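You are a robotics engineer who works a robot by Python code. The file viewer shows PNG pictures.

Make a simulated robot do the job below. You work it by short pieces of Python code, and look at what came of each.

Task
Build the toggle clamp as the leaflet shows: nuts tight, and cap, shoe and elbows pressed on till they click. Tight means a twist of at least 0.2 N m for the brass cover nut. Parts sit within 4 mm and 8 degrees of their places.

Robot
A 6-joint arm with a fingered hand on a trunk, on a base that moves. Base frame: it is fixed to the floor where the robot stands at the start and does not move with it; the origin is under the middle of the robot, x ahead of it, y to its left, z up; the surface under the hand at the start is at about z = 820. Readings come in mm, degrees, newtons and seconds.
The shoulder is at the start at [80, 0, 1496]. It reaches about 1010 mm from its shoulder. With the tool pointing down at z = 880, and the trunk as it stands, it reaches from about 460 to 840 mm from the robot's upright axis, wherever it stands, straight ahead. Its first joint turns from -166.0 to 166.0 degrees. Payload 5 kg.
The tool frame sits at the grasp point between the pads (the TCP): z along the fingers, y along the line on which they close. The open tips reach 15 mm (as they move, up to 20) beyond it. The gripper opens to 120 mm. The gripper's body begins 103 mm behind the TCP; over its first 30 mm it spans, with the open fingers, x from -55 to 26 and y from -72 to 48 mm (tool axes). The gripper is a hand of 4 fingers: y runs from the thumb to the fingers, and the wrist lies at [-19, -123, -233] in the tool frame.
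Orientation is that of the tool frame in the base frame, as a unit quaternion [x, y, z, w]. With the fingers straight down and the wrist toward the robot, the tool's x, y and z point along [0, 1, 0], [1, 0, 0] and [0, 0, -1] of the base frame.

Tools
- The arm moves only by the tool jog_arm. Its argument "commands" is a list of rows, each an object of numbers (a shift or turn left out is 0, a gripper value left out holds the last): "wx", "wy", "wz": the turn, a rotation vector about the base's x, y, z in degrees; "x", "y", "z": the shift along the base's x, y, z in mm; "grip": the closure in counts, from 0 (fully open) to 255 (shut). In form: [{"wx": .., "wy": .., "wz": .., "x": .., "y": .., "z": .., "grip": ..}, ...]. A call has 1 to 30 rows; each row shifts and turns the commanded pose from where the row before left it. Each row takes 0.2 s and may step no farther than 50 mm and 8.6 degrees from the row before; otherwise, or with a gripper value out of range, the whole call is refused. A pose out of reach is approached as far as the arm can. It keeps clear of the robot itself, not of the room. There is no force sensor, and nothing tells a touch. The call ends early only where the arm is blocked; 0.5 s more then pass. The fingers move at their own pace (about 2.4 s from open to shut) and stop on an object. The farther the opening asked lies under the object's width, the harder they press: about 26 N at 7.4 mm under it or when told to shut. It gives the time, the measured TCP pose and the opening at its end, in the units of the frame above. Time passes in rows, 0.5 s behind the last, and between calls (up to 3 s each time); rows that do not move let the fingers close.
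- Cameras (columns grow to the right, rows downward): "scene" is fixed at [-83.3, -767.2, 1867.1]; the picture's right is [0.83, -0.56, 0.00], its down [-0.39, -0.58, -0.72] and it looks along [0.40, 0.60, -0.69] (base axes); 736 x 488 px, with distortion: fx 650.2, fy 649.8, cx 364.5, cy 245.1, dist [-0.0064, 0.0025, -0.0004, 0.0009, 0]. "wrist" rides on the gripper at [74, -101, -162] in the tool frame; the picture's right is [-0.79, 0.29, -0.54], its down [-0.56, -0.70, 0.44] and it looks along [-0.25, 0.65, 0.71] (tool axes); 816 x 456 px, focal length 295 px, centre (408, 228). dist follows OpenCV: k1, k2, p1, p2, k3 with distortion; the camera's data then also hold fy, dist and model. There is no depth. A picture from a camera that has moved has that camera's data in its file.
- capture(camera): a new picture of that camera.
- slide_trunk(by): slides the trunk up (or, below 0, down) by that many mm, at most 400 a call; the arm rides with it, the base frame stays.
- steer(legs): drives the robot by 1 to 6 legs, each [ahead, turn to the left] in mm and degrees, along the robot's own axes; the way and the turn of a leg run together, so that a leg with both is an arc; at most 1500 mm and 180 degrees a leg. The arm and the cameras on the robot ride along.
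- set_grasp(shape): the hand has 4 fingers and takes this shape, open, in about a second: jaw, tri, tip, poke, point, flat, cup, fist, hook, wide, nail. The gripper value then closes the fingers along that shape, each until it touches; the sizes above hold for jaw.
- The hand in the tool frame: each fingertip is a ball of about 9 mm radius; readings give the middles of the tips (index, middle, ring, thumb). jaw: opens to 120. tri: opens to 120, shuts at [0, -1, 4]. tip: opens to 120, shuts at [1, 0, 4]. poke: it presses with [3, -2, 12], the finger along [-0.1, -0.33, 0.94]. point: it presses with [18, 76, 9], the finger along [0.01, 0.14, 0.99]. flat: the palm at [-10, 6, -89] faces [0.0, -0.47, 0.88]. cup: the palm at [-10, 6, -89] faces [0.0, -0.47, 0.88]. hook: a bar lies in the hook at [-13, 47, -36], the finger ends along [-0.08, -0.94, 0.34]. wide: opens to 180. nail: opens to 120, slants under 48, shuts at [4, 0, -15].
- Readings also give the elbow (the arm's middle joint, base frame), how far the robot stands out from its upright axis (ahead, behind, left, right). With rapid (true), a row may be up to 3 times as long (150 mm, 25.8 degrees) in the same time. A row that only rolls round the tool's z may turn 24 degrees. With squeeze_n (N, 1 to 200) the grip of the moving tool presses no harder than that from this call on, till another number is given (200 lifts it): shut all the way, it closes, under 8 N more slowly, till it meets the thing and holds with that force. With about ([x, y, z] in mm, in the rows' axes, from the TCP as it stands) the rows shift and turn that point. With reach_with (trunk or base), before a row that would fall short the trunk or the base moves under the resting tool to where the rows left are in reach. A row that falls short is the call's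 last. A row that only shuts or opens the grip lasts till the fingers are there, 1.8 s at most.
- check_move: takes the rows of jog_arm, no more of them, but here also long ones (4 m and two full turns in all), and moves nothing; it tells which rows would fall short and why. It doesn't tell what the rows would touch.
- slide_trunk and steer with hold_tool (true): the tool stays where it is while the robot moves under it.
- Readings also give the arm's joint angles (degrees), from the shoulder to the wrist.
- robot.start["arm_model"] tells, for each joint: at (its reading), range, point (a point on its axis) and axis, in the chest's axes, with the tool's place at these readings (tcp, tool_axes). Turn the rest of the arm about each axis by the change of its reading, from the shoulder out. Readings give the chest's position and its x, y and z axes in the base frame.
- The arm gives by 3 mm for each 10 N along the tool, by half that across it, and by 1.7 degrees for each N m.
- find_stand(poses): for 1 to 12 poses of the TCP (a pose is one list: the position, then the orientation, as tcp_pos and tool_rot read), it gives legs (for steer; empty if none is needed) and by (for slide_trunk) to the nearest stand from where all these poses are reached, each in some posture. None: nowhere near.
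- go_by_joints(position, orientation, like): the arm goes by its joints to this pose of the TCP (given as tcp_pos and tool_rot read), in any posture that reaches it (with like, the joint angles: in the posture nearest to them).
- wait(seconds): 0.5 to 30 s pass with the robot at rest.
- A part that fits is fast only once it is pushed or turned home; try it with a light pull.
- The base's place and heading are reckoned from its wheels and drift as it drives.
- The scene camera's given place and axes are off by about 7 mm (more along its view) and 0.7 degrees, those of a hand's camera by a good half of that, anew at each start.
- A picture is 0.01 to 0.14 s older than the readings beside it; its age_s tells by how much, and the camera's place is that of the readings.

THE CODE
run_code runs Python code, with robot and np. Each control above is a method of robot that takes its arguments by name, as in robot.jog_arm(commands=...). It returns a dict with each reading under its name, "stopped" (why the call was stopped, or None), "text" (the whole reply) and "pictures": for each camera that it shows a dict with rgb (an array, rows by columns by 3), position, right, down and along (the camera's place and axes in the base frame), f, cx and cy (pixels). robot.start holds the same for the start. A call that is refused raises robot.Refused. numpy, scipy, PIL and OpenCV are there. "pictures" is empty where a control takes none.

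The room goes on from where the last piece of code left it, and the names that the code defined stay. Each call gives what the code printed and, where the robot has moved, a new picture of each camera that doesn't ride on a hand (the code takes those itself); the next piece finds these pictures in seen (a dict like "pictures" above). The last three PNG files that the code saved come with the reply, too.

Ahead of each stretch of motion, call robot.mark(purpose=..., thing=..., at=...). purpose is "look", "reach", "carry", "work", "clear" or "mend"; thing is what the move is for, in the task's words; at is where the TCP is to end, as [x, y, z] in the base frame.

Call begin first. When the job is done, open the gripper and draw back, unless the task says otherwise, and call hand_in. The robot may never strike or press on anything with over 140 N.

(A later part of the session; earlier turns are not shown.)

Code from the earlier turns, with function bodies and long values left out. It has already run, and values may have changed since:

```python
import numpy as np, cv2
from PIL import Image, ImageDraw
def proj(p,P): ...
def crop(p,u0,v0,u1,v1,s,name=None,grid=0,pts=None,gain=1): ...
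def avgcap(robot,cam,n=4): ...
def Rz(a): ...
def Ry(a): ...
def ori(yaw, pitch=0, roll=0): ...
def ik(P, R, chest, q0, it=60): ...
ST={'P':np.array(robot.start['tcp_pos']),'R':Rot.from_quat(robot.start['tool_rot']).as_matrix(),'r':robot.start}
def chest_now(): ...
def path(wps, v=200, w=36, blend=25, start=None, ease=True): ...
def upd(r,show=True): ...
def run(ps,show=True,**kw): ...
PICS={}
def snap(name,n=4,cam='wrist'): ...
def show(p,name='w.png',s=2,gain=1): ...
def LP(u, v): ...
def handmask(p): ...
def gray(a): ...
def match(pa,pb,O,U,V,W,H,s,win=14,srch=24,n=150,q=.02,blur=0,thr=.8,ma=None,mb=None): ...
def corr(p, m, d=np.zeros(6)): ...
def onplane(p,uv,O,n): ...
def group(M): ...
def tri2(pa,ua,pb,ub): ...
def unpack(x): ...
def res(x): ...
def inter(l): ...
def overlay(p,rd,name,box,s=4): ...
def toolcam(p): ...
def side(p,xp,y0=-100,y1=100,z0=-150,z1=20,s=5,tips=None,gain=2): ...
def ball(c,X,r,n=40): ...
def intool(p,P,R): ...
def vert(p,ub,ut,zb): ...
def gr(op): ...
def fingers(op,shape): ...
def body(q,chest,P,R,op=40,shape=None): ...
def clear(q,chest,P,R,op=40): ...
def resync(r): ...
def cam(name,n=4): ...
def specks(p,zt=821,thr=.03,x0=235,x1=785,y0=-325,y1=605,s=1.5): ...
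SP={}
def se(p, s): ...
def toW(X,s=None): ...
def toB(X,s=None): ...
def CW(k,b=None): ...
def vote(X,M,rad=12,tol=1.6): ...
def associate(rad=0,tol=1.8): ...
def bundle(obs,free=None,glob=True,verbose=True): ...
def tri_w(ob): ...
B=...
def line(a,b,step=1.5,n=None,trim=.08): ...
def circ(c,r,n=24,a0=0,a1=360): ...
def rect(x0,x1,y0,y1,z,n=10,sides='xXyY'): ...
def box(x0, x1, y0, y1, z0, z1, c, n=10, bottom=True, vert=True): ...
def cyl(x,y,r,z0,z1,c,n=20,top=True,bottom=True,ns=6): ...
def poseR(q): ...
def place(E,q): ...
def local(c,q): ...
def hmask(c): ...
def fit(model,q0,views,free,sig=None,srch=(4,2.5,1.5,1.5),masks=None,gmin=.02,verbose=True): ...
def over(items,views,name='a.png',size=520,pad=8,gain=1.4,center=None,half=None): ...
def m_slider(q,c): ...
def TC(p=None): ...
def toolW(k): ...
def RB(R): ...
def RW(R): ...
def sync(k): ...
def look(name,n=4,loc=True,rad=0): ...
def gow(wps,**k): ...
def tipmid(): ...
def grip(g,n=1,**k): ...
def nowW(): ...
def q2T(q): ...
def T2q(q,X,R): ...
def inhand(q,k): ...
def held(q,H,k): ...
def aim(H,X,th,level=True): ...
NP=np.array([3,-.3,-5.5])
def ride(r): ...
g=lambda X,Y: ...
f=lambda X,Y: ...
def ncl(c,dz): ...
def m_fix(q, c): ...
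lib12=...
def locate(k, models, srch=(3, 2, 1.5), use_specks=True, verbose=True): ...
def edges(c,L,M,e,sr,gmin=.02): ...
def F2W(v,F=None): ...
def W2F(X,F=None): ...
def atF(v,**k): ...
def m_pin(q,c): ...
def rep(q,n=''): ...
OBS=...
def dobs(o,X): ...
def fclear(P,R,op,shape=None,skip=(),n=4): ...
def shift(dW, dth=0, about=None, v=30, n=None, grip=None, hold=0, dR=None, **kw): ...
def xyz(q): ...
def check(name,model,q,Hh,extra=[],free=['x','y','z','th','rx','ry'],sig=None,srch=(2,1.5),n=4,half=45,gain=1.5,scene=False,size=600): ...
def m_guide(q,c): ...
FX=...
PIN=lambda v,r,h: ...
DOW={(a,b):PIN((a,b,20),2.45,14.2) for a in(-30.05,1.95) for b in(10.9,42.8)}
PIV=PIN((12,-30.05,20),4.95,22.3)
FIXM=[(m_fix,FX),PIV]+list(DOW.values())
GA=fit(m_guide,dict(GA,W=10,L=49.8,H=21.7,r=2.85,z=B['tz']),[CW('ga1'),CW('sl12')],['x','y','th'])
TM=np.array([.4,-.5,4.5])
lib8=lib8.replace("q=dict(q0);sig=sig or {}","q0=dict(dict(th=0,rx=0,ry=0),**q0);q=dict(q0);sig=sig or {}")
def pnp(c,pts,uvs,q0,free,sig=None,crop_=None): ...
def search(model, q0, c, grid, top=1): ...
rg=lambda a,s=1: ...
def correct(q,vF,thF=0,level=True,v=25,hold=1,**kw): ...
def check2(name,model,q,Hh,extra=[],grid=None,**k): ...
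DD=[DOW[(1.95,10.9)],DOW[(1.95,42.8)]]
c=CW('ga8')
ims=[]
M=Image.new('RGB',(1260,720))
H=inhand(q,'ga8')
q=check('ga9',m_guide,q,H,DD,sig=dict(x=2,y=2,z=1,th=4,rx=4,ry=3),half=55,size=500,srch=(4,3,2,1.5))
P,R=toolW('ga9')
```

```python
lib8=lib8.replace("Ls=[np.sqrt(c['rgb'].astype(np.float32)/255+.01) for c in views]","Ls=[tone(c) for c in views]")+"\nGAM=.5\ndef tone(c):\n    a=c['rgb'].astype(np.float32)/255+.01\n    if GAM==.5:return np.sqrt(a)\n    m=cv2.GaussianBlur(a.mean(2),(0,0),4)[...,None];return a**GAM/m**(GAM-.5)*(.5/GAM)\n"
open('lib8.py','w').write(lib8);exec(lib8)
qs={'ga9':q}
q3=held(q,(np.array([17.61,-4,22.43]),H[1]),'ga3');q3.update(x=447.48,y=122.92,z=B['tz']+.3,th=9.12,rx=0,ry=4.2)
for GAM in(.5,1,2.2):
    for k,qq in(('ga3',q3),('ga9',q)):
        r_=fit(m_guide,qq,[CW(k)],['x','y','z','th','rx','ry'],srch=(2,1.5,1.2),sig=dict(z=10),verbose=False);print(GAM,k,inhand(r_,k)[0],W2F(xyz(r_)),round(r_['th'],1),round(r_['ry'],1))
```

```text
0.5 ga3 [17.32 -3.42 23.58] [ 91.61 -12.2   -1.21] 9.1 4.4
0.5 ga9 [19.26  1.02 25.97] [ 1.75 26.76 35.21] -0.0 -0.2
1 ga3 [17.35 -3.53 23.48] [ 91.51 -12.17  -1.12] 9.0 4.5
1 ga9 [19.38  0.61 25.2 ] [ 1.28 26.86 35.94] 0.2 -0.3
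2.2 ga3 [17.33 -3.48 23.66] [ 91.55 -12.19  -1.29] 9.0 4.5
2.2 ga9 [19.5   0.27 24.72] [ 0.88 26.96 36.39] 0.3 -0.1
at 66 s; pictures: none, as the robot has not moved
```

```python
GAM=1.5
q=fit(m_guide,dict(q,z=FX['z']+37.9,x=q['x']-1.1),[CW('ga9')],['x','y','th','rx','ry'],srch=(2,1.5,1.2));rep(q);H=inhand(q,'ga9');print(H[0])
correct(q,[1.95,26.85,35.3],level=False,hold=0);shift([0,0,-4.5],v=12)
q=check('ga10',m_guide,q,H,DD,free=['x','y','th','rx','ry'],sig=dict(x=2,y=2,th=4,rx=4,ry=3),half=55,size=500,srch=(4,3,2,1.5));print(inhand(q,'ga10')[0],ST['r']['fingertips'])
```

```text
x=356.91(0.10) y=163.00(0.07) th=0.24(0.30) rx=0.15(0.23) ry=-0.74(0.32) n [79] rms 0.52
 F [ 0.02 27.14 37.9 ] th 0.9 rx 0.1 ry -0.7
[19.72 -0.45 23.13]
t 66.8 tcp [357.3 142.2 880. ] err [ 0.38 -0.31 -0.24] [ 0.22 -0.14 -0.2 ] open 4.9 q [-24.4, -11.8, 0.0, 121.1, -16.8, -70.1, 26.6] chest [-130.6, 0.4, 1429.4]  
t 67.4 tcp [356.9 142.3 875. ] err [-0.02 -0.21 -0.74] [ 0.22 -0.14 -0.2 ] open 4.9 q [-24.4, -11.9, 0.0, 120.5, -17.0, -69.4, 26.9] chest [-130.7, 0.4, 1429.4]  
locate ga10 [-0.34  0.25 -0.56 -0.05 -0.03  0.01] n 539 28 rms 0.68
held F [ 2.59 26.77 30.72] th 0.2 rx 0.2 ry -0.6
x=359.62(0.12) y=162.55(0.08) th=-0.46(0.30) rx=0.19(0.23) ry=-0.98(0.35) n [83] rms 0.70
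seen F [ 2.74 26.72 30.72] th 0.2 rx 0.2 ry -1.0
[19.68 -0.3  23.15] [[3.8, 11.6, 4.2], [-10.6, -2.6, -69.7], [-33.3, -5.3, -78.3], [3.6, -11.3, 3.0]]
at 67 s; pictures: scene, a.png
```

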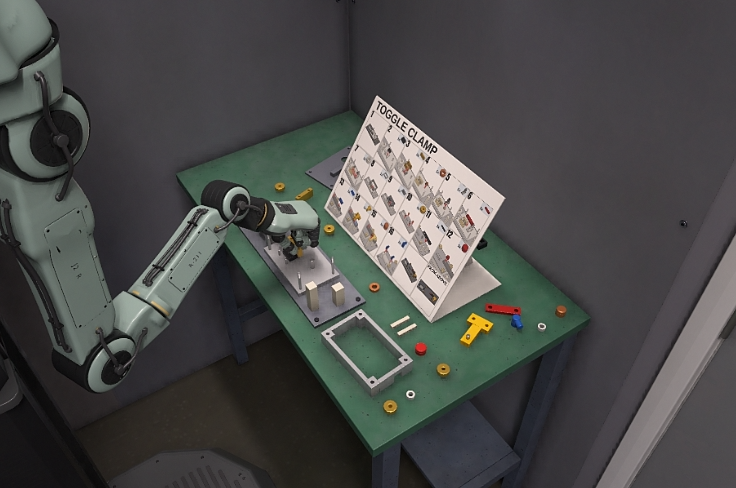

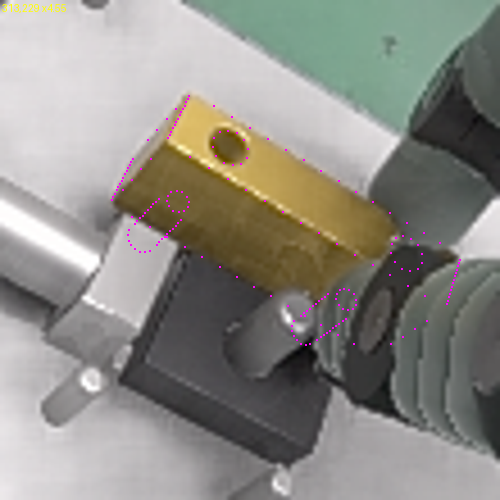

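```python
robot.mark(purpose='carry',thing='brass guide',at=list(ST['P']+[0,0,-5]))
shift([-.2,0,-5],v=14)
q=check('ga11',m_guide,q,H,DD,free=['x','y','th','rx','ry'],sig=dict(x=2,y=2,th=4,rx=4,ry=3),half=55,size=500,srch=(4,3,2,1.5));print(inhand(q,'ga11')[0],ST['r']['fingertips'])
```

```text
t 68.0 tcp [357.  144.1 870.2] err [ 0.28  1.59 -0.54] [ 0.22 -0.14 -0.2 ] open 4.9 q [-24.6, -12.1, 0.0, 119.8, -17.2, -68.6, 27.3] chest [-130.8, 0.2, 1429.5]  
locate ga11 [ 1.37 -0.08 -0.28  0.01  0.05 -0.04] n 527 23 rms 0.69
held F [ 2.15 27.12 26.03] th 0.2 rx 0.2 ry -0.6
x=359.44(0.17) y=162.55(0.08) th=-0.06(0.33) rx=-0.74(0.24) ry=-1.95(0.46) n [76] rms 0.73
seen F [ 2.56 26.72 26.03] th 0.6 rx -0.7 ry -1.9
[19.32 -0.04 23.16] [[3.8, 11.6, 4.2], [-10.6, -2.6, -69.7], [-33.3, -5.3, -78.3], [3.6, -11.3, 3.0]]
at 68 s; pictures: scene, a.png
```

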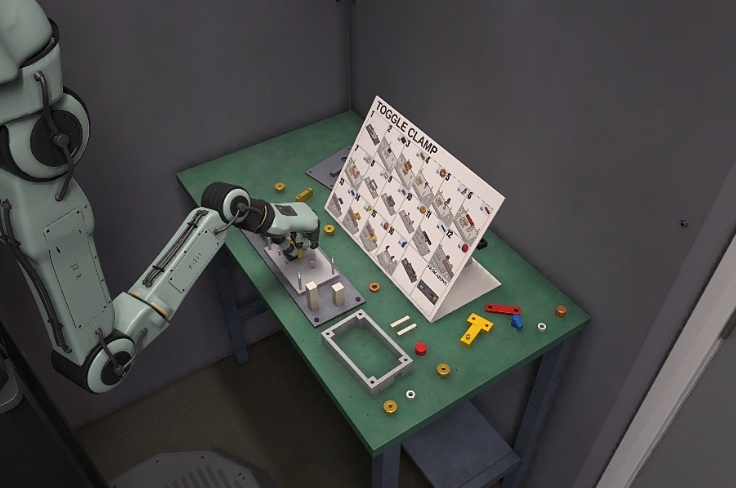

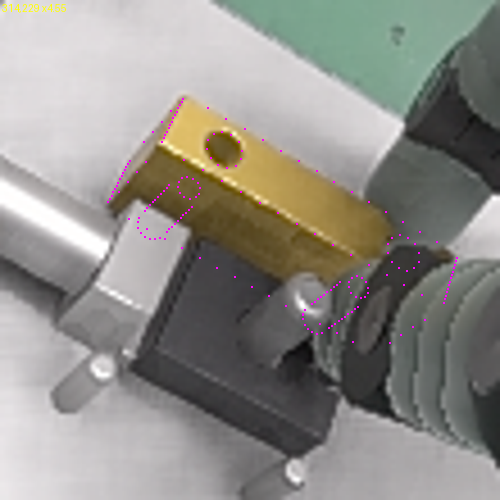

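```python
GB=dict(GA,x=478,y=335,th=-77);GB=search(m_guide,GB,CW('ga1'),dict(x=rg(8),y=rg(8),th=rg(12,2)));GB=fit(m_guide,GB,[CW('ga1'),CW('S0')],['x','y','th'])
robot.mark(purpose='clear',thing='brass guide',at=list(ST['P']+[0,0,45]))
sync('ga11');P,R=ST['P'],ST['R']
run([(P+[0,-.5,0],R,gr(17)),(P+[0,-1.5,1],R,gr(17)),(P+[0,-1.5,2],R,gr(17))]+path([(P+[0,-2,42],R)],v=110,start=(P+[0,-1.5,2],R)))
p=snap('ga12');p['seg']=1;c=locate('ga12',FIXM)
q=fit(m_guide,dict(GA,**atF([1.95,26.85,20])),[c],['x','y','z','th'],sig=dict(x=.3,y=.3,z=3));rep(q);over([(m_guide,q),(m_slider,atF([-14.1,22.6,25],W=20.2,L=29.8,H=8.5,r=4.25))],[c],size=500,pad=20)
for yaw in(GB['th']+180,GB['th']):
    Rg=ori(yaw);Pg=xyz(GB)+Rg@[-18.5,0,-18]-Rg@TM;qq,e=ik(toB(Pg),RB(Rg),chest_now(),np.array(ST['r']['joint angles']));print(yaw,Pg,qq,e,clear(qq,chest_now(),toB(Pg),RB(Rg),26))
```

```text
x=476.49(0.04) y=329.13(0.04) th=-76.00(0.13) n [120, 120] rms 0.69
sync [-0.2  -0.34  0.08] [ 0.18 -0.15 -0.24]
t 70.5 tcp [356.3 140.7 912.2] err [-0.21  0.54 -0.62] [0.05 0.01 0.03] open 18.5 q [-24.2, -10.7, 0.0, 125.7, -16.2, -75.5, 24.7] chest [-130.9, 0.4, 1429.4]  
locate ga12 [ 0.63  1.23 -0.54  0.08 -0.02 -0.08] n 608 0 rms 0.68
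x=358.89(0.17) y=162.64(0.07) z=841.57(0.30) th=-1.28(0.20) n [113] rms 0.73
 F [ 2.01 26.8  19.46] th -0.6 rx 0.0 ry 0.0
104.00268029120409 [494.71 334.18 844.54] [-20.27  41.5    0.    42.75  37.19 -81.65 -88.47] 0.035062531590645526 {'leaf': (np.float64(20.74001300928606), 'fing'), 'wall': (np.float64(196.06958466134222), 'wrist'), 'table': (np.float64(96.5358046808476), 'hand'), 'q2': (np.float64(66.49654705774617), 'col')}
-75.99731970879591 [458.27 324.07 844.54] [ -43.6    42.18    0.     41.46  -32.35 -101.95  117.94] 0.03258367670000048 {'leaf': (np.float64(34.027425291156746), 'fing'), 'wall': (np.float64(121.85133254670399), 'wrist'), 'table': (np.float64(96.5358046808476), 'hand'), 'q2': (np.float64(67.17671110429774), 'col')}
at 71 s; pictures: scene, a.png
```

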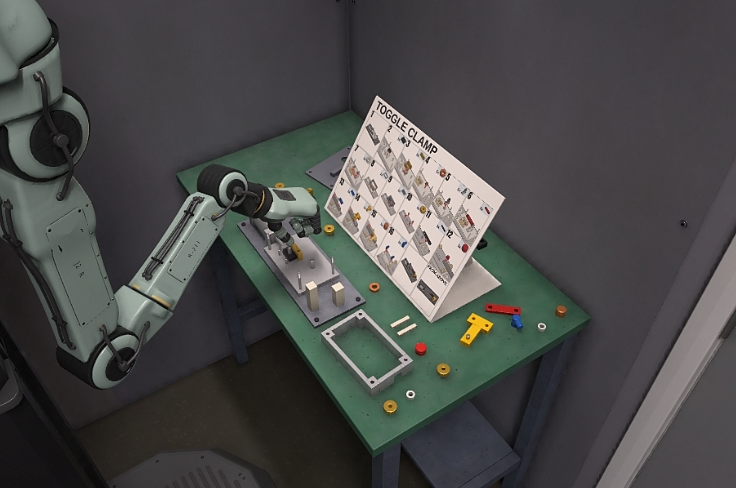

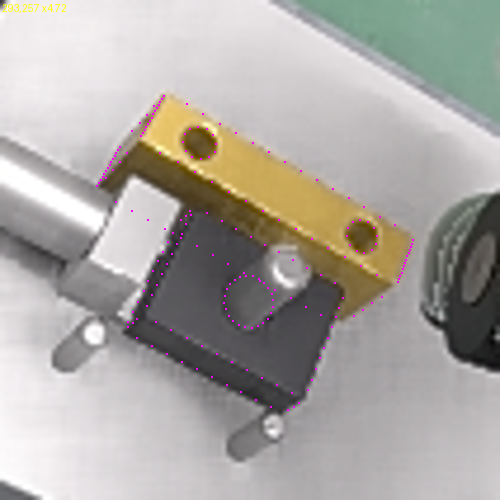

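```python
GAF=dict(GA,**atF([1.95,26.85,20]));OBS['guideA']=('b',-3,7,2,52,42)
sync('ga12');robot.mark(purpose='reach',thing='brass guide',at=[457,324,844])
Rg=ori(GB['th']);Pg=xyz(GB)+Rg@[-20.5,0,-17.5]-Rg@TM
gow([((410,250,915),ori(-40),gr(26)),(Pg+[0,0,45],Rg,gr(26)),(Pg+[0,0,26],Rg,gr(26))],v=[150,120,60],w=40,op=26,hold=1)
c=look('gb1');GB=fit(m_guide,GB,[c],['x','y','th']);over([(m_guide,GB)],[c],size=450,pad=20);show(c,s=1.3)
```

```text
sync [-0.36  0.03 -0.98] [ 0.08 -0.07  0.07]
sim rows 14 ikerr 0.0 {'leaf': (47, 'fing', 13), 'wall': (122, 'wrist', 11), 'table': (122, 'hand', 12), 'q2': (16, 'col', 0)} q [ -43.69   40.61    0.     48.76  -33.11 -106.81  114.83]
t 73.4 tcp [456.6 322.5 870.6] err [ 0.42 -0.61  0.31] [-0.23 -0.03  0.29] open 25.7 q [-43.7, 40.5, 0.0, 48.9, -33.3, -106.8, 114.5] chest [-130.7, 0.5, 1429.5]  
obs {'gb1': 36} rms 0.57
  gb1 [ 1.09 -0.13  0.6  -0.01  0.03 -0.04]
 seg 1 [ 0.36  0.46 -0.29  0.02]
x=476.42(0.04) y=328.86(0.05) th=-75.91(0.19) n [116] rms 0.85
at 73 s; pictures: scene, a.png, w.png
```

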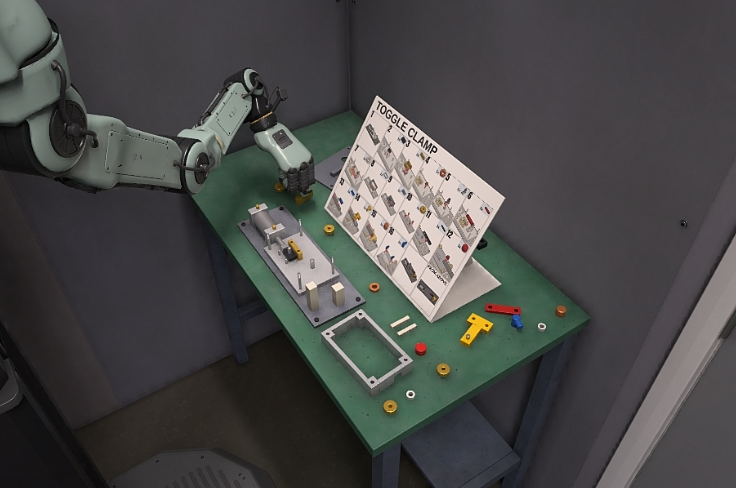

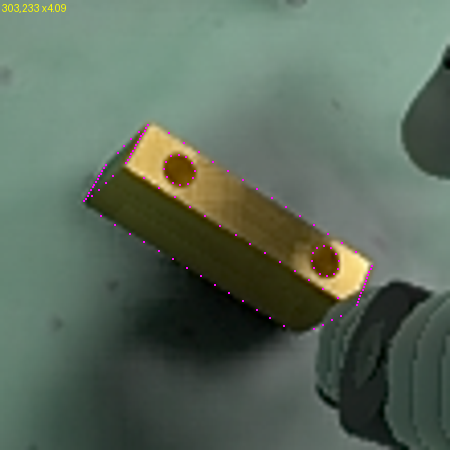

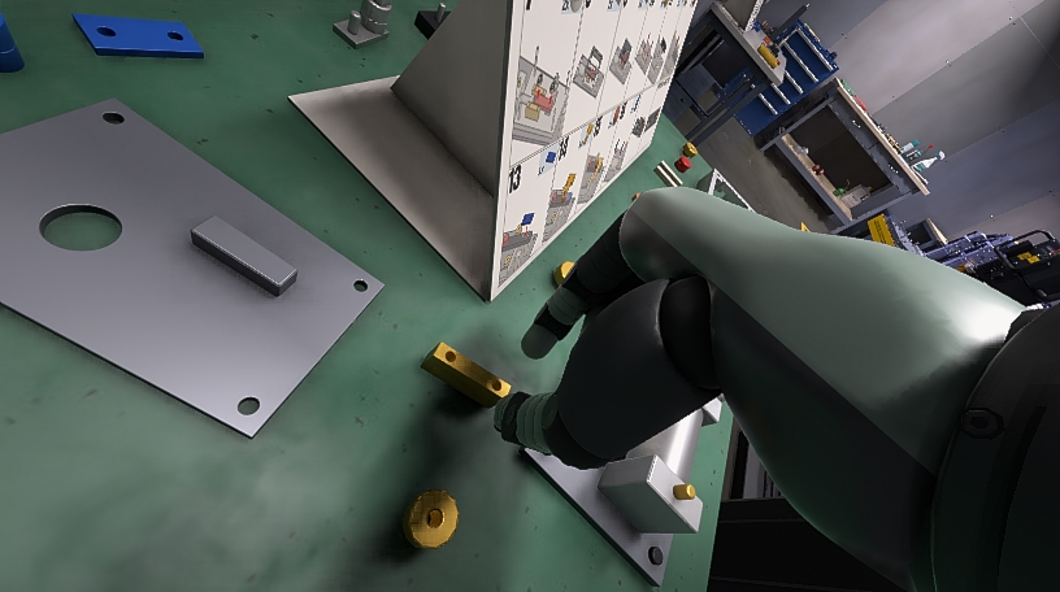

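```python
sync('gb1');Rg=ori(GB['th']);Pg=xyz(GB)+Rg@[-20.5,0,-17.5]-Rg@TM
gow([(Pg,Rg)],v=60,op=26);grip(gr(3.5),squeeze_n=20)
c=look('gb2');q=search(m_guide,GB,c,dict(x=rg(4),y=rg(6),th=np.arange(-6,22,2.),ry=rg(4,4)));q=fit(m_guide,q,[c],['x','y','th','ry'],srch=(2,1.5,1.2));q['z']+=5*abs(np.sin(np.radians(q['ry'])));q=fit(m_guide,q,[c],['x','y','th','ry'],srch=(1.2,));H=inhand(q,'gb2');print(H[0]);over([(m_guide,q)],[c],size=450,pad=20)
```

```text
sync [-0.7  -0.54  0.36] [-0.18  0.07  0.31]
sim rows 4 ikerr 0.0 {'leaf': (35, 'fing', 3), 'wall': (122, 'wrist', 0), 'table': (96, 'hand', 3), 'q2': (65, 'col', 0)} q [ -43.69   41.53    0.     42.6   -32.4  -102.35  117.67]
t 74.5 tcp [457.3 324.1 843. ] err [ 1.3   1.29 -1.33] [ 0.14 -0.21 -0.4 ] open 25.7 q [-43.7, 42.1, 0.0, 41.5, -32.3, -101.9, 118.4] chest [-130.6, 0.6, 1429.4]  
t 76.0 tcp [457.1 323.9 843.1] err [ 1.1   1.09 -1.23] [ 0.14 -0.21 -0.4 ] open 10.3 q [-43.7, 42.0, 0.0, 41.6, -32.3, -101.9, 118.4] chest [-130.7, 0.6, 1429.4]  
tips [2.4, 11.3, 4.1] [0.3, -11.0, 2.4]
obs {'gb2': 38} rms 0.57
  gb2 [-0.22 -1.16  0.13 -0.01 -0.03  0.01]
 seg 1 [ 0.34  0.45 -0.27  0.03]
x=476.13(0.05) y=329.86(0.09) th=-71.11(0.24) ry=1.39(0.30) n [82] rms 0.61
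x=476.12(0.05) y=329.94(0.09) th=-71.13(0.25) ry=1.45(0.30) n [81] rms 0.62
[19.78 -0.5  21.66]
at 76 s; pictures: scene, a.png
```

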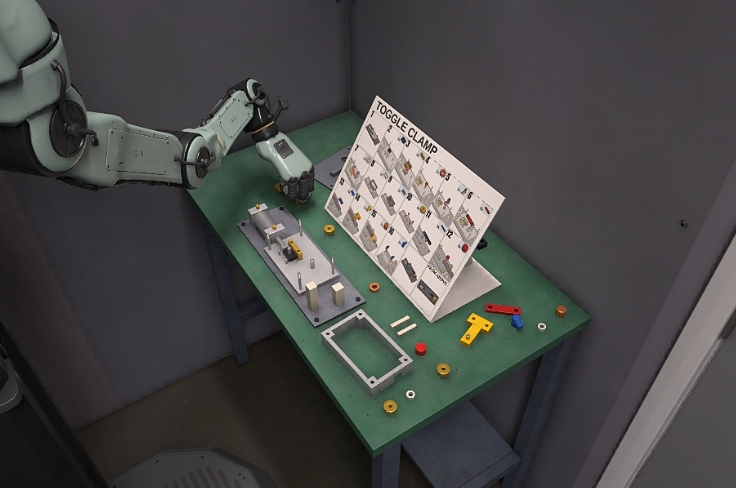

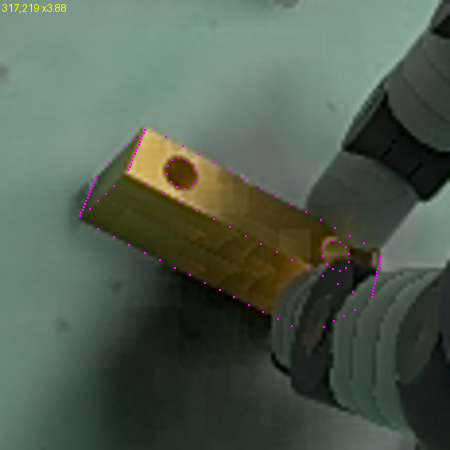

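```python
sync('gb2');robot.mark(purpose='carry',thing='brass guide',at=list(toB(F2W([-30,7,49]))))
FIXM=[(m_fix,FX),PIV,(m_guide,GAF)]
P,R=aim(H,F2W([-30.05,26.85,39]),FX['th']);P0,R0_=nowW()
Pl,Rl=aim(H,F2W([-30.05,26.85,27]),FX['th']);print(fclear(Pl,Rl,5),fclear(Pl,Rl,17))
gow([(P0+[0,0,20],R0_),((430,270,922),ori(-50)),(P+[25,15,42],R),(P+[0,0,22],R),(P,R)],v=[70,160,160,100,55],w=40,op=6,hold=1)
DD=[DOW[(-30.05,10.9)],DOW[(-30.05,42.8)]]
def check(name,model,q,Hh,extra=[],free=['x','y','th','rx','ry'],sig=None,srch=(3,2,1.5),n=4,half=45,gain=1.5,scene=False,size=500,grid=None):
    p=snap(name,n);p['seg']=ST['seg'];sp=specks(CW(name),B['tz'],thr=.02);SP[name]=sp
    q0=held(q,Hh,name);c=CW(name)
    uv=proj(c,place(model(q0,local(c,q0)),q0)[:,:3]);m=np.zeros((456,816),np.uint8);cv2.fillConvexPoly(m,cv2.convexHull(uv.astype(np.int32)),255);p['extra']=cv2.dilate(m,np.ones((5,5)))
    c=locate(name,FIXM+extra);SP.pop(name);q0=held(q,Hh,name);rep(q0,'held')
    if grid:q0=search(model,q0,c,grid)
    q1=fit(model,q0,[c],free,srch=srch,sig=sig or dict(x=2,y=2,z=.3,th=4,rx=3,ry=3));rep(q1,'seen')
    over([(model,q1)]+extra,[c]+([corr(avgcap(robot,'scene',8),B['scene'])] if scene else []),gain=gain,size=size,center=xyz(q1),half=half)
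    return q1
q=check('gb3',m_guide,q,H,DD,half=55,grid=dict(x=rg(4),y=rg(2),th=rg(10,2),rx=rg(3,3)));print(inhand(q,'gb3')[0],ST['r']['fingertips'])
```

```text
sync [ 0.71  1.4  -0.33] [ 0.16 -0.22 -0.28]
[(1.7, 'idx2', 'slider'), (3.0, 'idx2', 'spin'), (4.2, 'idx2', 'dow-1-1'), (6.0, 'idx2', 'guideA')] [(1.4, 'idx2', 'guideA'), (1.9, 'idx2', 'slider'), (3.8, 'idx2', 'spin'), (8.4, 'idx2', 'dow-1-1')]
sim rows 17 ikerr 0.0 {'leaf': (42, 'fing', 0), 'wall': (122, 'wrist', 0), 'table': (100, 'hand', 0), 'q2': (12, 'col', 15)} q [-28.75 -12.5    0.   124.1  -20.68 -79.07  32.56]
t 79.8 tcp [325.5 141.8 882.6] err [ 0.98 -1.03 -0.31] [-0.16 -0.09 -0.08] open 9.8 q [-28.7, -12.5, 0.0, 124.0, -20.9, -79.0, 32.5] chest [-131.1, 0.2, 1429.4]  
locate gb3 [ 0.89  1.22 -0.31  0.2  -0.04 -0.06] n 492 59 rms 0.63
held F [-29.88  25.01  38.99] th 0.2 rx -0.2 ry -0.3
x=326.05(0.09) y=160.68(0.08) th=0.61(0.28) rx=-3.57(0.24) ry=0.82(0.31) n [81] rms 0.61
seen F [-30.81  24.45  38.99] th 1.3 rx -3.6 ry 0.8
[19.15 -1.37 21.63] [[2.4, 11.3, 4.1], [-12.4, -2.6, -69.1], [-34.6, -5.4, -78.3], [1.3, -11.9, 1.8]]
at 80 s; pictures: scene, a.png
```

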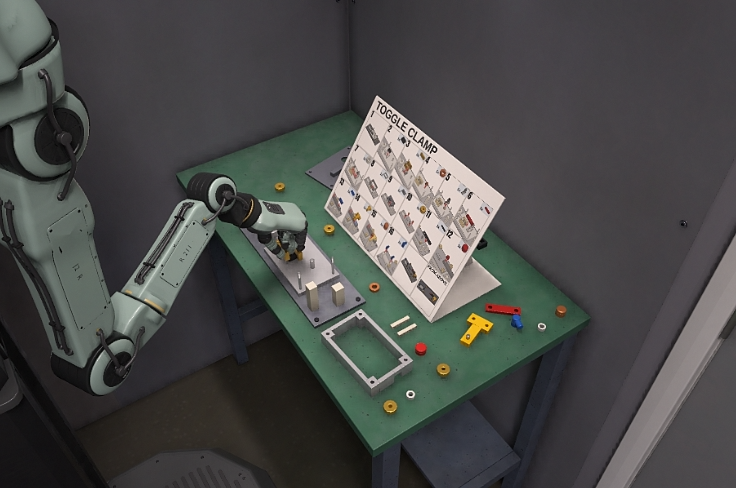

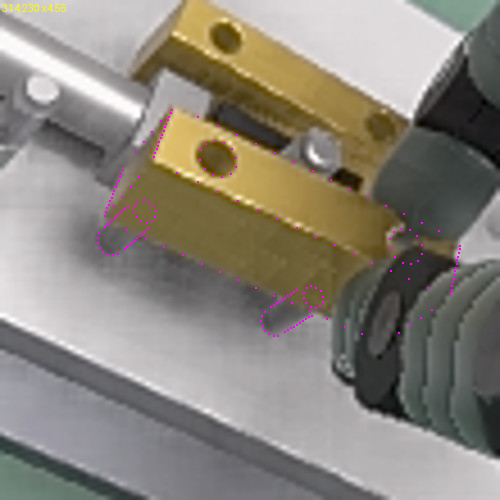

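```python
lib15=r'''
def anchor(model,q,k,A,free,sig,srch=(2,1.5)):
    # A=(local point, its tool z): keep that point's height in the hand
    P,R=toolW(k);c=CW(k)
    for it in range(2):
        X=xyz(q)+poseR(q)@A[0];dz=A[1]-(R.T@(X-P))[2];d=X-c['position'];d=d/(d@R[:,2])*dz
        q=dict(q,x=q['x']+d[0],y=q['y']+d[1],z=q['z']+d[2]);q=fit(model,q,[c],free,srch=srch,sig=sig,verbose=False)
    return q
def setanchor(Hh,tp=None):
    tp=tipmid() if tp is None else np.array(tp,float);ST['A']=(Hh[1].T@(tp-Hh[0]),tp[2]);print('anchor',ST['A'])
def check(name,model,q,Hh,extra=[],free=['x','y','th','rx','ry'],sig=None,srch=(3,2,1.5),n=4,half=45,gain=1.5,scene=False,size=500,grid=None,loc=True):
    p=snap(name,n);p['seg']=ST['seg'];SP[name]=specks(CW(name),B['tz'],thr=.02)
    q0=held(q,Hh,name);c=CW(name)
    uv=proj(c,place(model(q0,local(c,q0)),q0)[:,:3]);m=np.zeros((456,816),np.uint8);cv2.fillConvexPoly(m,cv2.convexHull(uv.astype(np.int32)),255);p['extra']=cv2.dilate(m,np.ones((5,5)))
    if loc:c=locate(name,FIXM+extra)
    SP.pop(name);q0=held(q,Hh,name);rep(q0,'held')
    if grid:q0=search(model,q0,c,grid)
    sig=sig or dict(x=2,y=2,z=.3,th=4,rx=3,ry=3)
    q1=fit(model,q0,[c],free,srch=srch,sig=sig)
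    if ST.get('A') is not None and 'z' not in free:q1=anchor(model,q1,name,ST['A'],free,sig)
    rep(q1,'seen');ST['H']=inhand(q1,name);print('inhand',ST['H'][0])
    over([(model,q1)]+extra,[c]+([corr(avgcap(robot,'scene',8),B['scene'])] if scene else []),gain=gain,size=size,center=xyz(q1),half=half)
    return q1
def correct(q,vF,thF=0,level=True,v=25,hold=1,**kw):
    Rt=Rz(FX['th']+thF) if level else Rz(FX['th']+thF-q['th'])@poseR(q)
    return shift(F2W(vF)-xyz(q),dR=Rt@poseR(q).T,about=xyz(q),v=v,hold=hold,**kw)
'''
open('lib15.py','w').write(lib15);exec(lib15)
setanchor(H,(1.4,0,3.5));q=anchor(m_guide,q,'gb3',ST['A'],['x','y','th','rx','ry'],dict(x=2,y=2,th=4,rx=3,ry=3));rep(q);ST['H']=inhand(q,'gb3')
correct(q,[-30.05,26.85,35.5])
q=check('gb4',m_guide,q,ST['H'],DD,half=55)
```

```text
anchor (array([ -1.56, -18.44,  18.05]), np.float64(3.5))
 F [-30.22  24.23  37.93] th 1.4 rx -3.5 ry 1.1
t 80.3 tcp [324.8 143.1 879.4] err [ 0.9  -1.04  0.05] [-0.1  0.3 -0. ] open 9.8 q [-27.4, -13.9, 0.0, 124.2, -18.7, -76.0, 34.6] chest [-131.3, 0.0, 1429.4]  
locate gb4 [-0.34  0.29 -0.93  0.08  0.2  -0.83] n 448 5 rms 0.70
held F [-30.64  26.32  36.16] th 0.4 rx -0.5 ry 0.6
x=326.23(0.10) y=162.49(0.09) th=-0.34(0.27) rx=-0.74(0.25) ry=0.63(0.30) n [79] rms 0.57
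seen F [-30.62  26.24  36.09] th 0.3 rx -0.8 ry 0.6
inhand [18.91 -0.77 22.78]
at 80 s; pictures: scene, a.png
```

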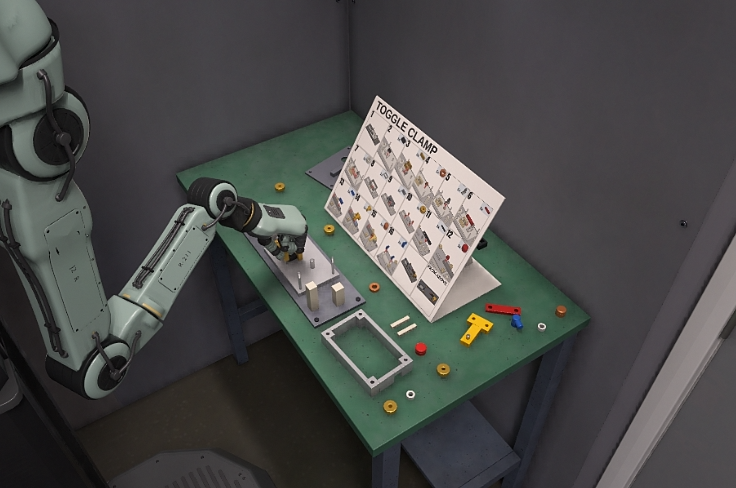

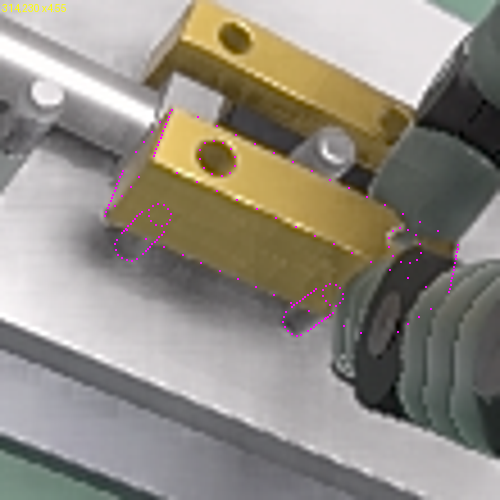

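```python
print(PICS['gb4']['position'],PICS['gb4']['along'],PICS['gb4']['age_s'])
q=check('gb5',m_guide,q,ST['H'],DD,half=55);print(PICS['gb5']['position'],PICS['gb5']['along'])
c=CW('gb5');crop(c,100,130,460,456,3.2,'b.png',pts=np.concatenate([proj(c,place(m(qq,local(c,qq)),qq)[:,:3]) for m,qq in FIXM+DD]+[proj(c,np.c_[B['map'][B['cnt']>2],np.full((B['cnt']>2).sum(),B['tz'])])]));
```

```text
[ 226.8  218.5 1041.9] [ 0.64 -0.29 -0.71] 0.093
locate gb5 [-0.3   0.27 -0.93  0.07  0.19 -0.83] n 447 4 rms 0.70
held F [-30.62  26.24  36.1 ] th 0.3 rx -0.7 ry 0.6
x=326.27(0.10) y=162.44(0.09) th=-0.41(0.27) rx=-0.81(0.25) ry=0.58(0.29) n [80] rms 0.59
seen F [-30.62  26.21  36.09] th 0.2 rx -0.8 ry 0.6
inhand [18.88 -0.77 22.78]
[ 226.8  218.5 1041.9] [ 0.64 -0.29 -0.71]
at 80 s; pictures: a.png, b.png
```

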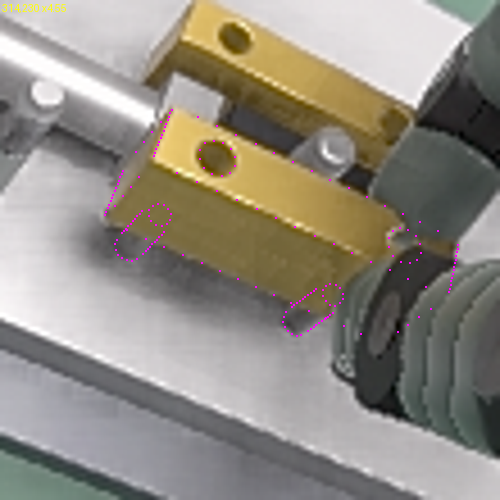

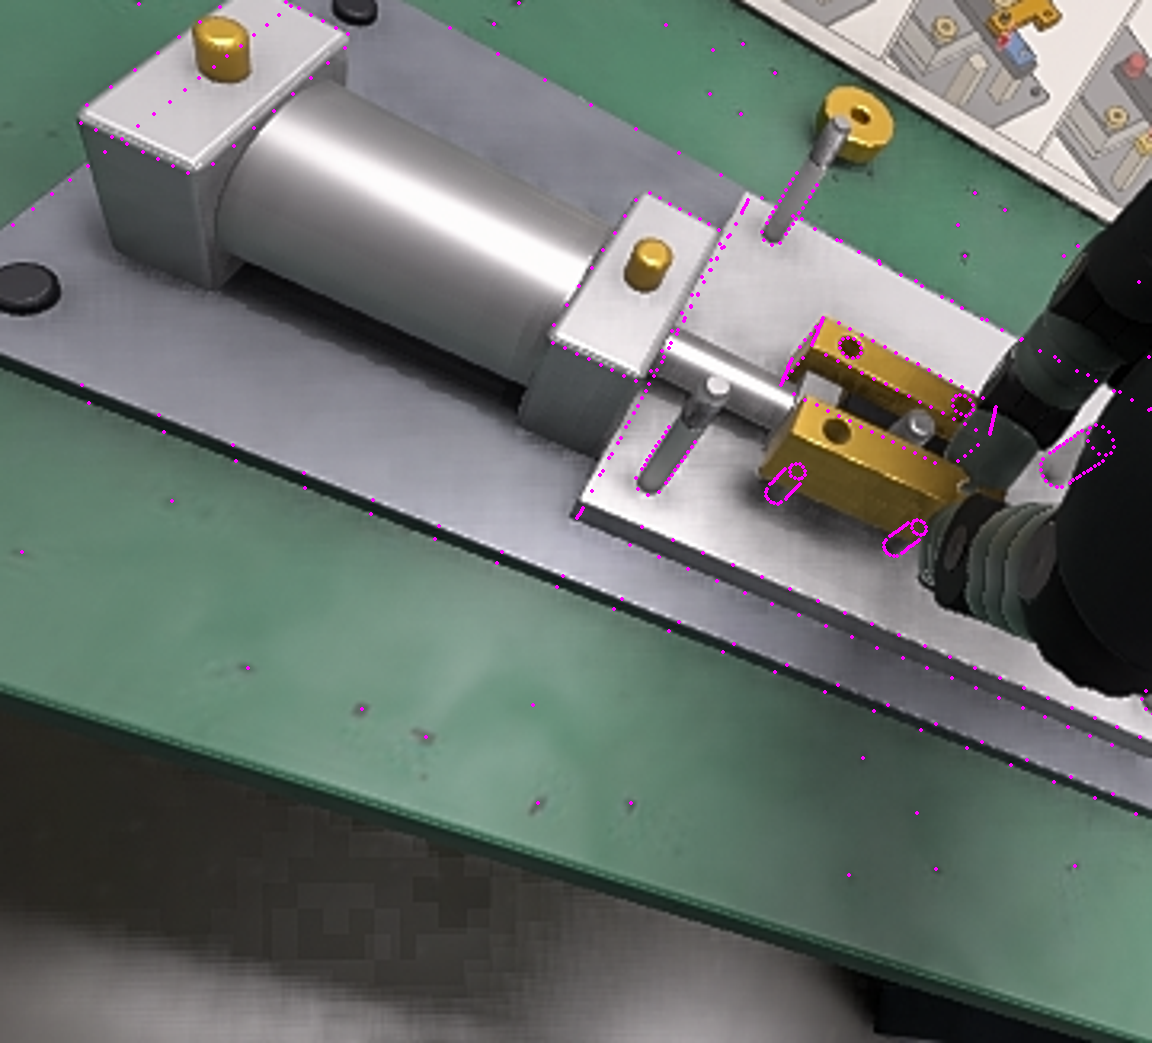

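```python
lib12=lib12.replace("""    sp=None
    if use_specks and k in SP and len(SP[k]):
        X=onz(c,SP[k][:,:2],B['tz'])[:,:2];Mp=B['map'][B['cnt']>2];dd,j=cKDTree(Mp).query(X);ok=dd<1.8
        if ok.sum():sp=(SP[k][ok,:2],np.c_[Mp[j[ok]],np.full(ok.sum(),B['tz'])])
""","").replace("""        c=cam(d);ok,u,n,w=edges(c,L,M,E,sr)
""","""        c=cam(d);sp=None
        if use_specks and k in SP and len(SP[k]):
            X=onz(c,SP[k][:,:2],B['tz'])[:,:2];Mp=B['map'][B['cnt']>1];dd,j=cKDTree(Mp).query(X);ok=dd<max(1.5,sr*.9)
            if ok.sum():sp=(SP[k][ok,:2],np.c_[Mp[j[ok]],np.full(ok.sum(),B['tz'])])
        ok,u,n,w=edges(c,L,M,E,sr)
""").replace("srch=(3,2,1.5),use_specks","srch=(4,3,2,1.5,1.2),use_specks").replace("L=np.sqrt(p['rgb'].astype(np.float32)/255+.01)","L=tone(p)").replace("[.6,.6,.6,.12,.12,.12]","[.7,.7,.7,.2,.2,.2]")
open('lib12.py','w').write(lib12);O_=dict(OBS);exec(lib12);OBS=O_
q=check('gb5',m_guide,q,ST['H'],DD,half=55);c=CW('gb5')
def m_stub(q,c): return cyl(0,0,q['r'],0,q['h'],c,n=16,top=False,ns=5)
for m,qq in DD: rep(fit(m_stub,dict(qq,h=6),[c],['x','y'],srch=(2,1.2),verbose=False),'dowel')
```

```text
locate gb5 [-1.52  0.06 -0.55  0.    0.45 -0.91] n 462 66 rms 0.60
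held F [-30.42  26.22  35.64] th 0.1 rx -1.1 ry 0.6
x=326.46(0.10) y=162.45(0.09) th=-0.48(0.27) rx=-1.04(0.25) ry=0.60(0.30) n [79] rms 0.56
seen F [-30.42  26.22  35.63] th 0.2 rx -1.1 ry 0.6
inhand [18.88 -0.77 22.79]
dowel F [-29.91  11.35  20.  ] th 0.0 rx 0.0 ry 0.0
dowel F [-29.89  42.89  20.  ] th 0.0 rx 0.0 ry 0.0
at 80 s; pictures: a.png
```

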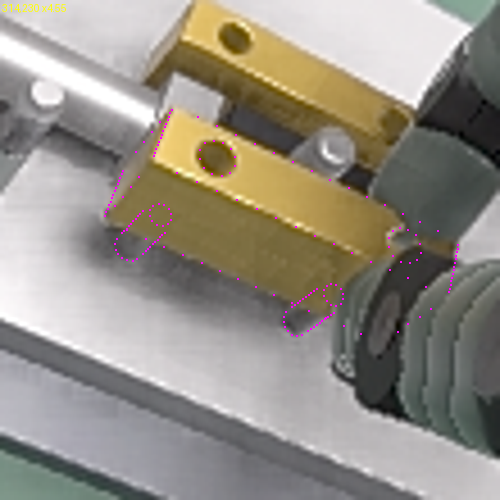

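```python
def settle(): upd(robot.wait(seconds=.5))
settle();q=check('gb6',m_guide,q,ST['H'],DD,half=55)
```

```text
t 80.8 tcp [325.1 143.1 879.1] err [ 1.2  -1.04 -0.25] [-0.1  0.3 -0. ] open 9.7 q [-27.3, -14.0, 0.0, 124.2, -18.7, -75.8, 34.7] chest [-130.9, 0.3, 1429.4]  
locate gb6 [-0.21  0.58 -0.52  0.04  0.11 -0.1 ] n 455 69 rms 0.53
held F [-30.13  26.78  35.22] th -0.3 rx -0.2 ry 0.5
x=326.72(0.10) y=163.11(0.09) th=-0.85(0.28) rx=-0.08(0.25) ry=0.55(0.29) n [82] rms 0.63
seen F [-30.19  26.91  35.27] th -0.2 rx -0.1 ry 0.5
inhand [19.   -0.84 22.75]
at 81 s; pictures: scene, a.png
```

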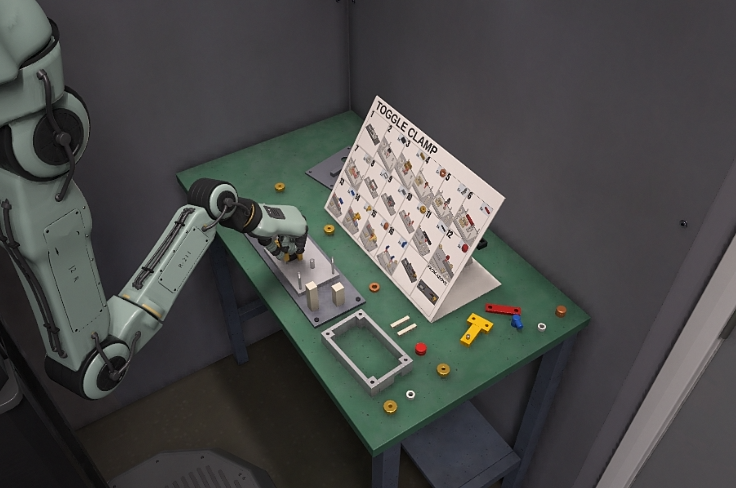

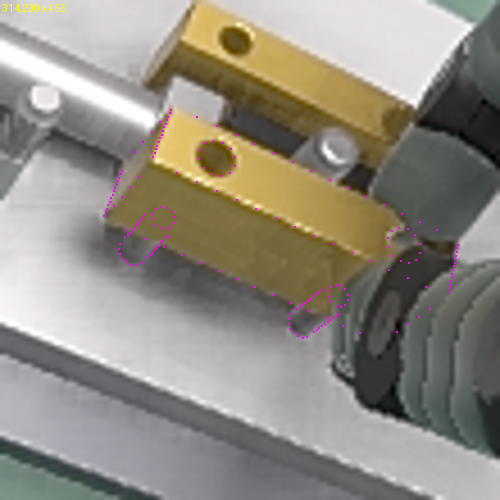

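```python
shift([.1,0,-8.3],v=14)
q=check('gb7',m_guide,q,ST['H'],DD,half=55)
```

```text
t 81.8 tcp [324.8 143.6 870.1] err [ 0.8  -0.54 -0.95] [-0.1  0.3 -0. ] open 9.8 q [-27.3, -14.2, 0.0, 122.9, -18.8, -74.4, 35.1] chest [-130.7, 0.4, 1429.4]  
locate gb7 [-0.18  0.11 -0.09  0.07 -0.04 -0.12] n 416 63 rms 0.57
held F [-29.7   27.1   26.72] th -0.1 rx -0.1 ry 0.5
x=327.31(0.09) y=163.29(0.08) th=-1.51(0.27) rx=-0.66(0.24) ry=0.08(0.29) n [81] rms 0.62
seen F [-29.51  27.06  26.56] th -0.8 rx -0.7 ry 0.2
inhand [18.98 -0.65 22.92]
at 82 s; pictures: scene, a.png
```

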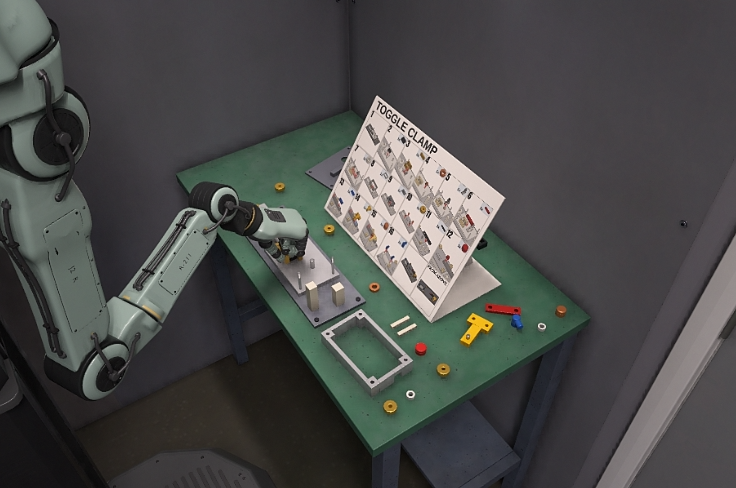

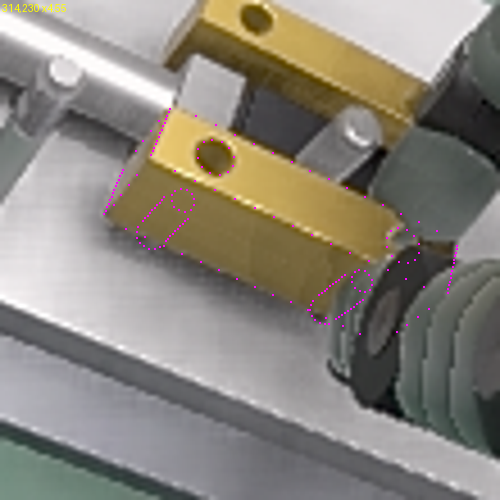

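```python
robot.mark(purpose='clear',thing='brass guide',at=list(ST['P']+[0,0,45]))
sync('gb7');P,R=ST['P'],ST['R']
run([(P+[0,0,0],R,gr(17)),(P+[-.5,-1,1.5],R,gr(17)),(P+[-.5,-1,3],R,gr(17))]+path([(P+[6,-4,48],R)],v=110,start=(P+[-.5,-1,3],R)))
p=snap('gb8');p['seg']=1;c=locate('gb8',FIXM)
GBF=dict(GA,**atF([-30.05,26.85,20]));q=fit(m_guide,GBF,[c],['x','y','z','th'],sig=dict(x=.3,y=.3,z=3));rep(q);over([(m_guide,q),(m_guide,GAF)],[c],size=450,pad=20)
OBS['guideB']=('b',-35,-25,2,52,42);FIXM=[(m_fix,FX),PIV,(m_guide,GAF),(m_guide,GBF)]
def m_ring(q,c): return np.r_[cyl(0,0,q['R'],0,q['H'],c,n=28,ns=3),circ((0,0,q['H']),q['r'],16)]
WS=dict(x=452,y=-6,z=B['tz'],R=10.5,H=6,r=5.5);WS=search(m_ring,WS,CW('sl12'),dict(x=rg(5),y=rg(5)))
WS=fit(m_ring,WS,[CW(k) for k in('sl12','sl4','read1','S0')],['x','y','R','H','r']);over([(m_ring,WS)],[CW(k) for k in('sl12','sl4','read1')],'b.png',size=330)
for yaw in range(-120,130,15):
    R=ori(yaw);print(yaw,[fclear(F2W([12,-30,z])-R@NP,R,24,'nail',skip=('piv','sub'),n=1) for z in(20,26)])
```

```text
sync [ 0.49 -1.59 -0.51] [-0.14  0.18  0.08]
t 84.5 tcp [330.4 139.6 918.8] err [-0.1   1.05  0.26] [ 0.03 -0.04 -0.08] open 20.0 q [-25.9, -11.6, 0.0, 129.2, -17.4, -82.4, 31.1] chest [-130.9, 0.3, 1429.4]  
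locate gb8 [ 0.21  0.79  0.6   0.11 -0.05 -0.02] n 485 0 rms 0.57
x=327.53(0.15) y=163.06(0.08) z=840.56(0.36) th=-1.19(0.18) n [119] rms 0.78
 F [-29.36  26.85  18.45] th -0.5 rx 0.0 ry 0.0
x=453.59(0.04) y=-6.46(0.06) R=10.64(0.04) H=7.57(0.07) r=5.41(0.08) n [64, 64, 64, 64] rms 0.66
-120 [[(11.1, 'thb2', 'guideA')], [(11.1, 'thb2', 'guideA')]]
-105 [[(4.6, 'thb2', 'guideA')], [(4.6, 'thb2', 'guideA')]]
-90 [[(-3.5, 'thb1', 'guideA')], [(-3.5, 'thb1', 'guideA')]]
-75 [[(-11.0, 'thb1', 'guideA')], [(-11.0, 'thb1', 'guideA')]]
-60 [[(-11.0, 'idx0', 'stud+1-1')], [(-10.5, 'idx0', 'stud+1-1')]]
-45 [[(-4.0, 'thb1', 'slider')], [(-1.3, 'thb1', 'slider')]]
-30 [[(-3.2, 'thb1', 'guideB')], [(-1.6, 'mid', 'stud+1-1')]]
-15 [[(-3.1, 'ring', 'stud+1-1')], [(-3.1, 'ring', 'stud+1-1')]]
0 [[(-11.0, 'ring', 'stud+1-1')], [(-11.0, 'ring', 'stud+1-1')]]
15 [[(-4.7, 'ring', 'stud+1-1')], [(-4.7, 'ring', 'stud+1-1')]]
30 [[(-2.5, 'ring', 'stud+1-1')], [(-2.5, 'ring', 'stud+1-1')]]
45 [[(-3.0, 'thb0', 'stud-1-1')], [(-1.2, 'ring', 'stud+1-1')]]
60 [[(1.2, 'thb0', 'stud-1-1')], [(4.4, 'thb0', 'stud-1-1')]]
75 [[(2.5, 'idx2', 'guideA')], [(2.5, 'idx2', 'guideA')]]
90 [[(-9.1, 'idx1', 'guideA')], [(-8.2, 'idx1', 'guideA')]]
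105 [[(-10.0, 'idx1', 'guideA')], [(-10.0, 'idx1', 'guideA')]]
120 [[(-8.7, 'idx1', 'slider')], [(-6.0, 'idx1', 'slider')]]
at 85 s; pictures: scene, a.png, b.png
```

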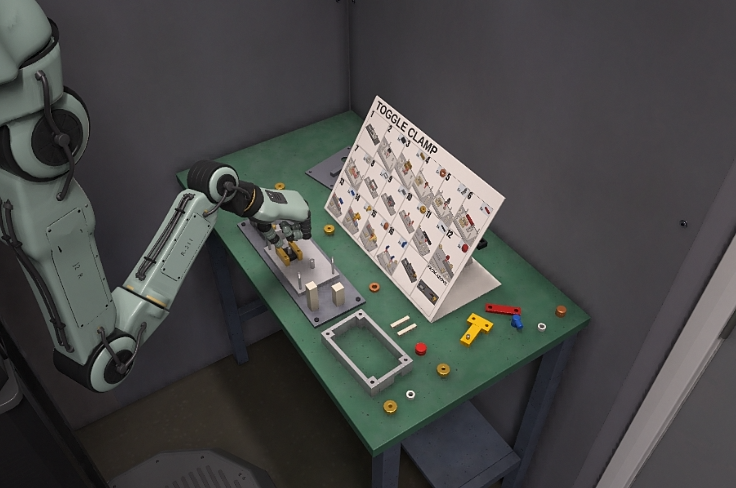

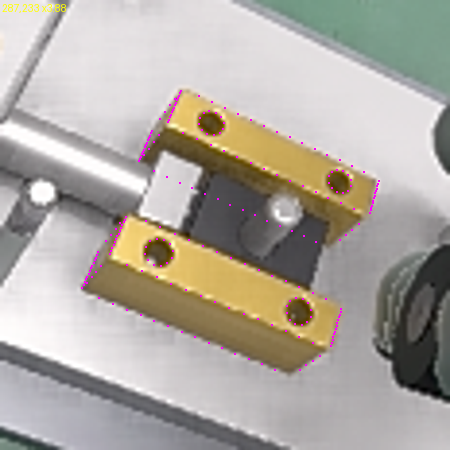

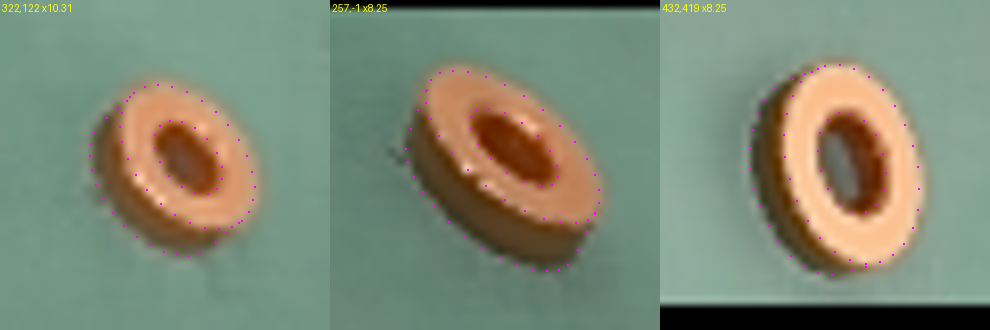

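```python
sync('gb8');NP=np.array([3.3,-.4,-5.8])
Rg=ori(92,-1.5,-4);Pg=np.array([WS['x'],WS['y'],B['tz']])-Rg@NP
robot.mark(purpose='reach',thing='copper washer',at=list(toB(Pg)))
gow([((385,70,925),ori(40)),(Pg+[-5,0,75],Rg)],v=150,w=40,op=20)
upd(robot.set_grasp(shape='nail'));ST['shape']='nail'
gow([(Pg+[0,0,40],Rg,gr(33)),(Pg+[0,0,14],Rg,gr(33))],v=[35,30],op=60,minc=3);settle()
c=look('ws1');WS=fit(m_ring,WS,[c],['x','y']);over([(m_ring,WS)],[c],size=450,pad=30);print(ST['r']['fingertips'])
```

```text
sync [-0.6  -0.36  0.71] [ 0.09 -0.1   0.01]
sim rows 15 ikerr 0.0 {'leaf': (50, 'fing', 14), 'wall': (277, 'wrist', 14), 'table': (143, 'hand', 14), 'q2': (13, 'col', 0)} q [  14.8    22.3     0.     83.39   40.46 -109.47  -95.39]
t 88.0 tcp [451.6  -5.6 891.4] err [-0.28  0.66 -0.36] [ 0.05 -0.15 -0.32] open 20.0 q [14.7, 22.1, 0.0, 83.8, 40.6, -109.2, -95.1] chest [-130.9, 0.4, 1429.5]  
t 88.9 tcp [451.9  -5.9 891.1] err [ 0.02  0.36 -0.66] [ 0.06 -0.26 -0.43] open 113.1 q [14.8, 22.1, 0.0, 83.6, 40.6, -109.2, -95.2] chest [-130.7, 0.3, 1429.4]  
sim rows 12 ikerr 0.0 {'leaf': (15, 'fing', 11), 'wall': (271, 'wrist', 11), 'table': (82, 'hand', 11), 'q2': (47, 'col', 0)} q [  14.67   22.35    0.     73.06   38.65 -101.45 -102.08]
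t 91.7 tcp [458.1  -6.1 829.5] err [ 1.22  0.16 -1.26] [ 0.05 -0.03 -0.31] open 33.4 q [14.7, 22.3, 0.0, 73.0, 38.8, -101.2, -102.0] chest [-130.8, 0.4, 1429.4]  
t 92.2 tcp [458.1  -6.1 829.6] err [ 1.22  0.16 -1.16] [ 0.05 -0.26 -0.2 ] open 33.4 q [14.7, 22.3, 0.0, 73.1, 38.8, -101.2, -102.0] chest [-130.8, 0.3, 1429.4]  
obs {'ws1': 17} rms 0.57
  ws1 [-0.91 -0.97  0.63 -0.05 -0.   -0.01]
 seg 1 [ 0.34  0.45 -0.27  0.03]
x=453.80(0.07) y=-6.45(0.07) n [56] rms 0.92
[[3.7, 26.2, -15.1], [-11.7, -3.5, -54.4], [-32.4, -7.2, -65.1], [2.5, -27.1, -16.5]]
at 92 s; pictures: scene, a.png
```

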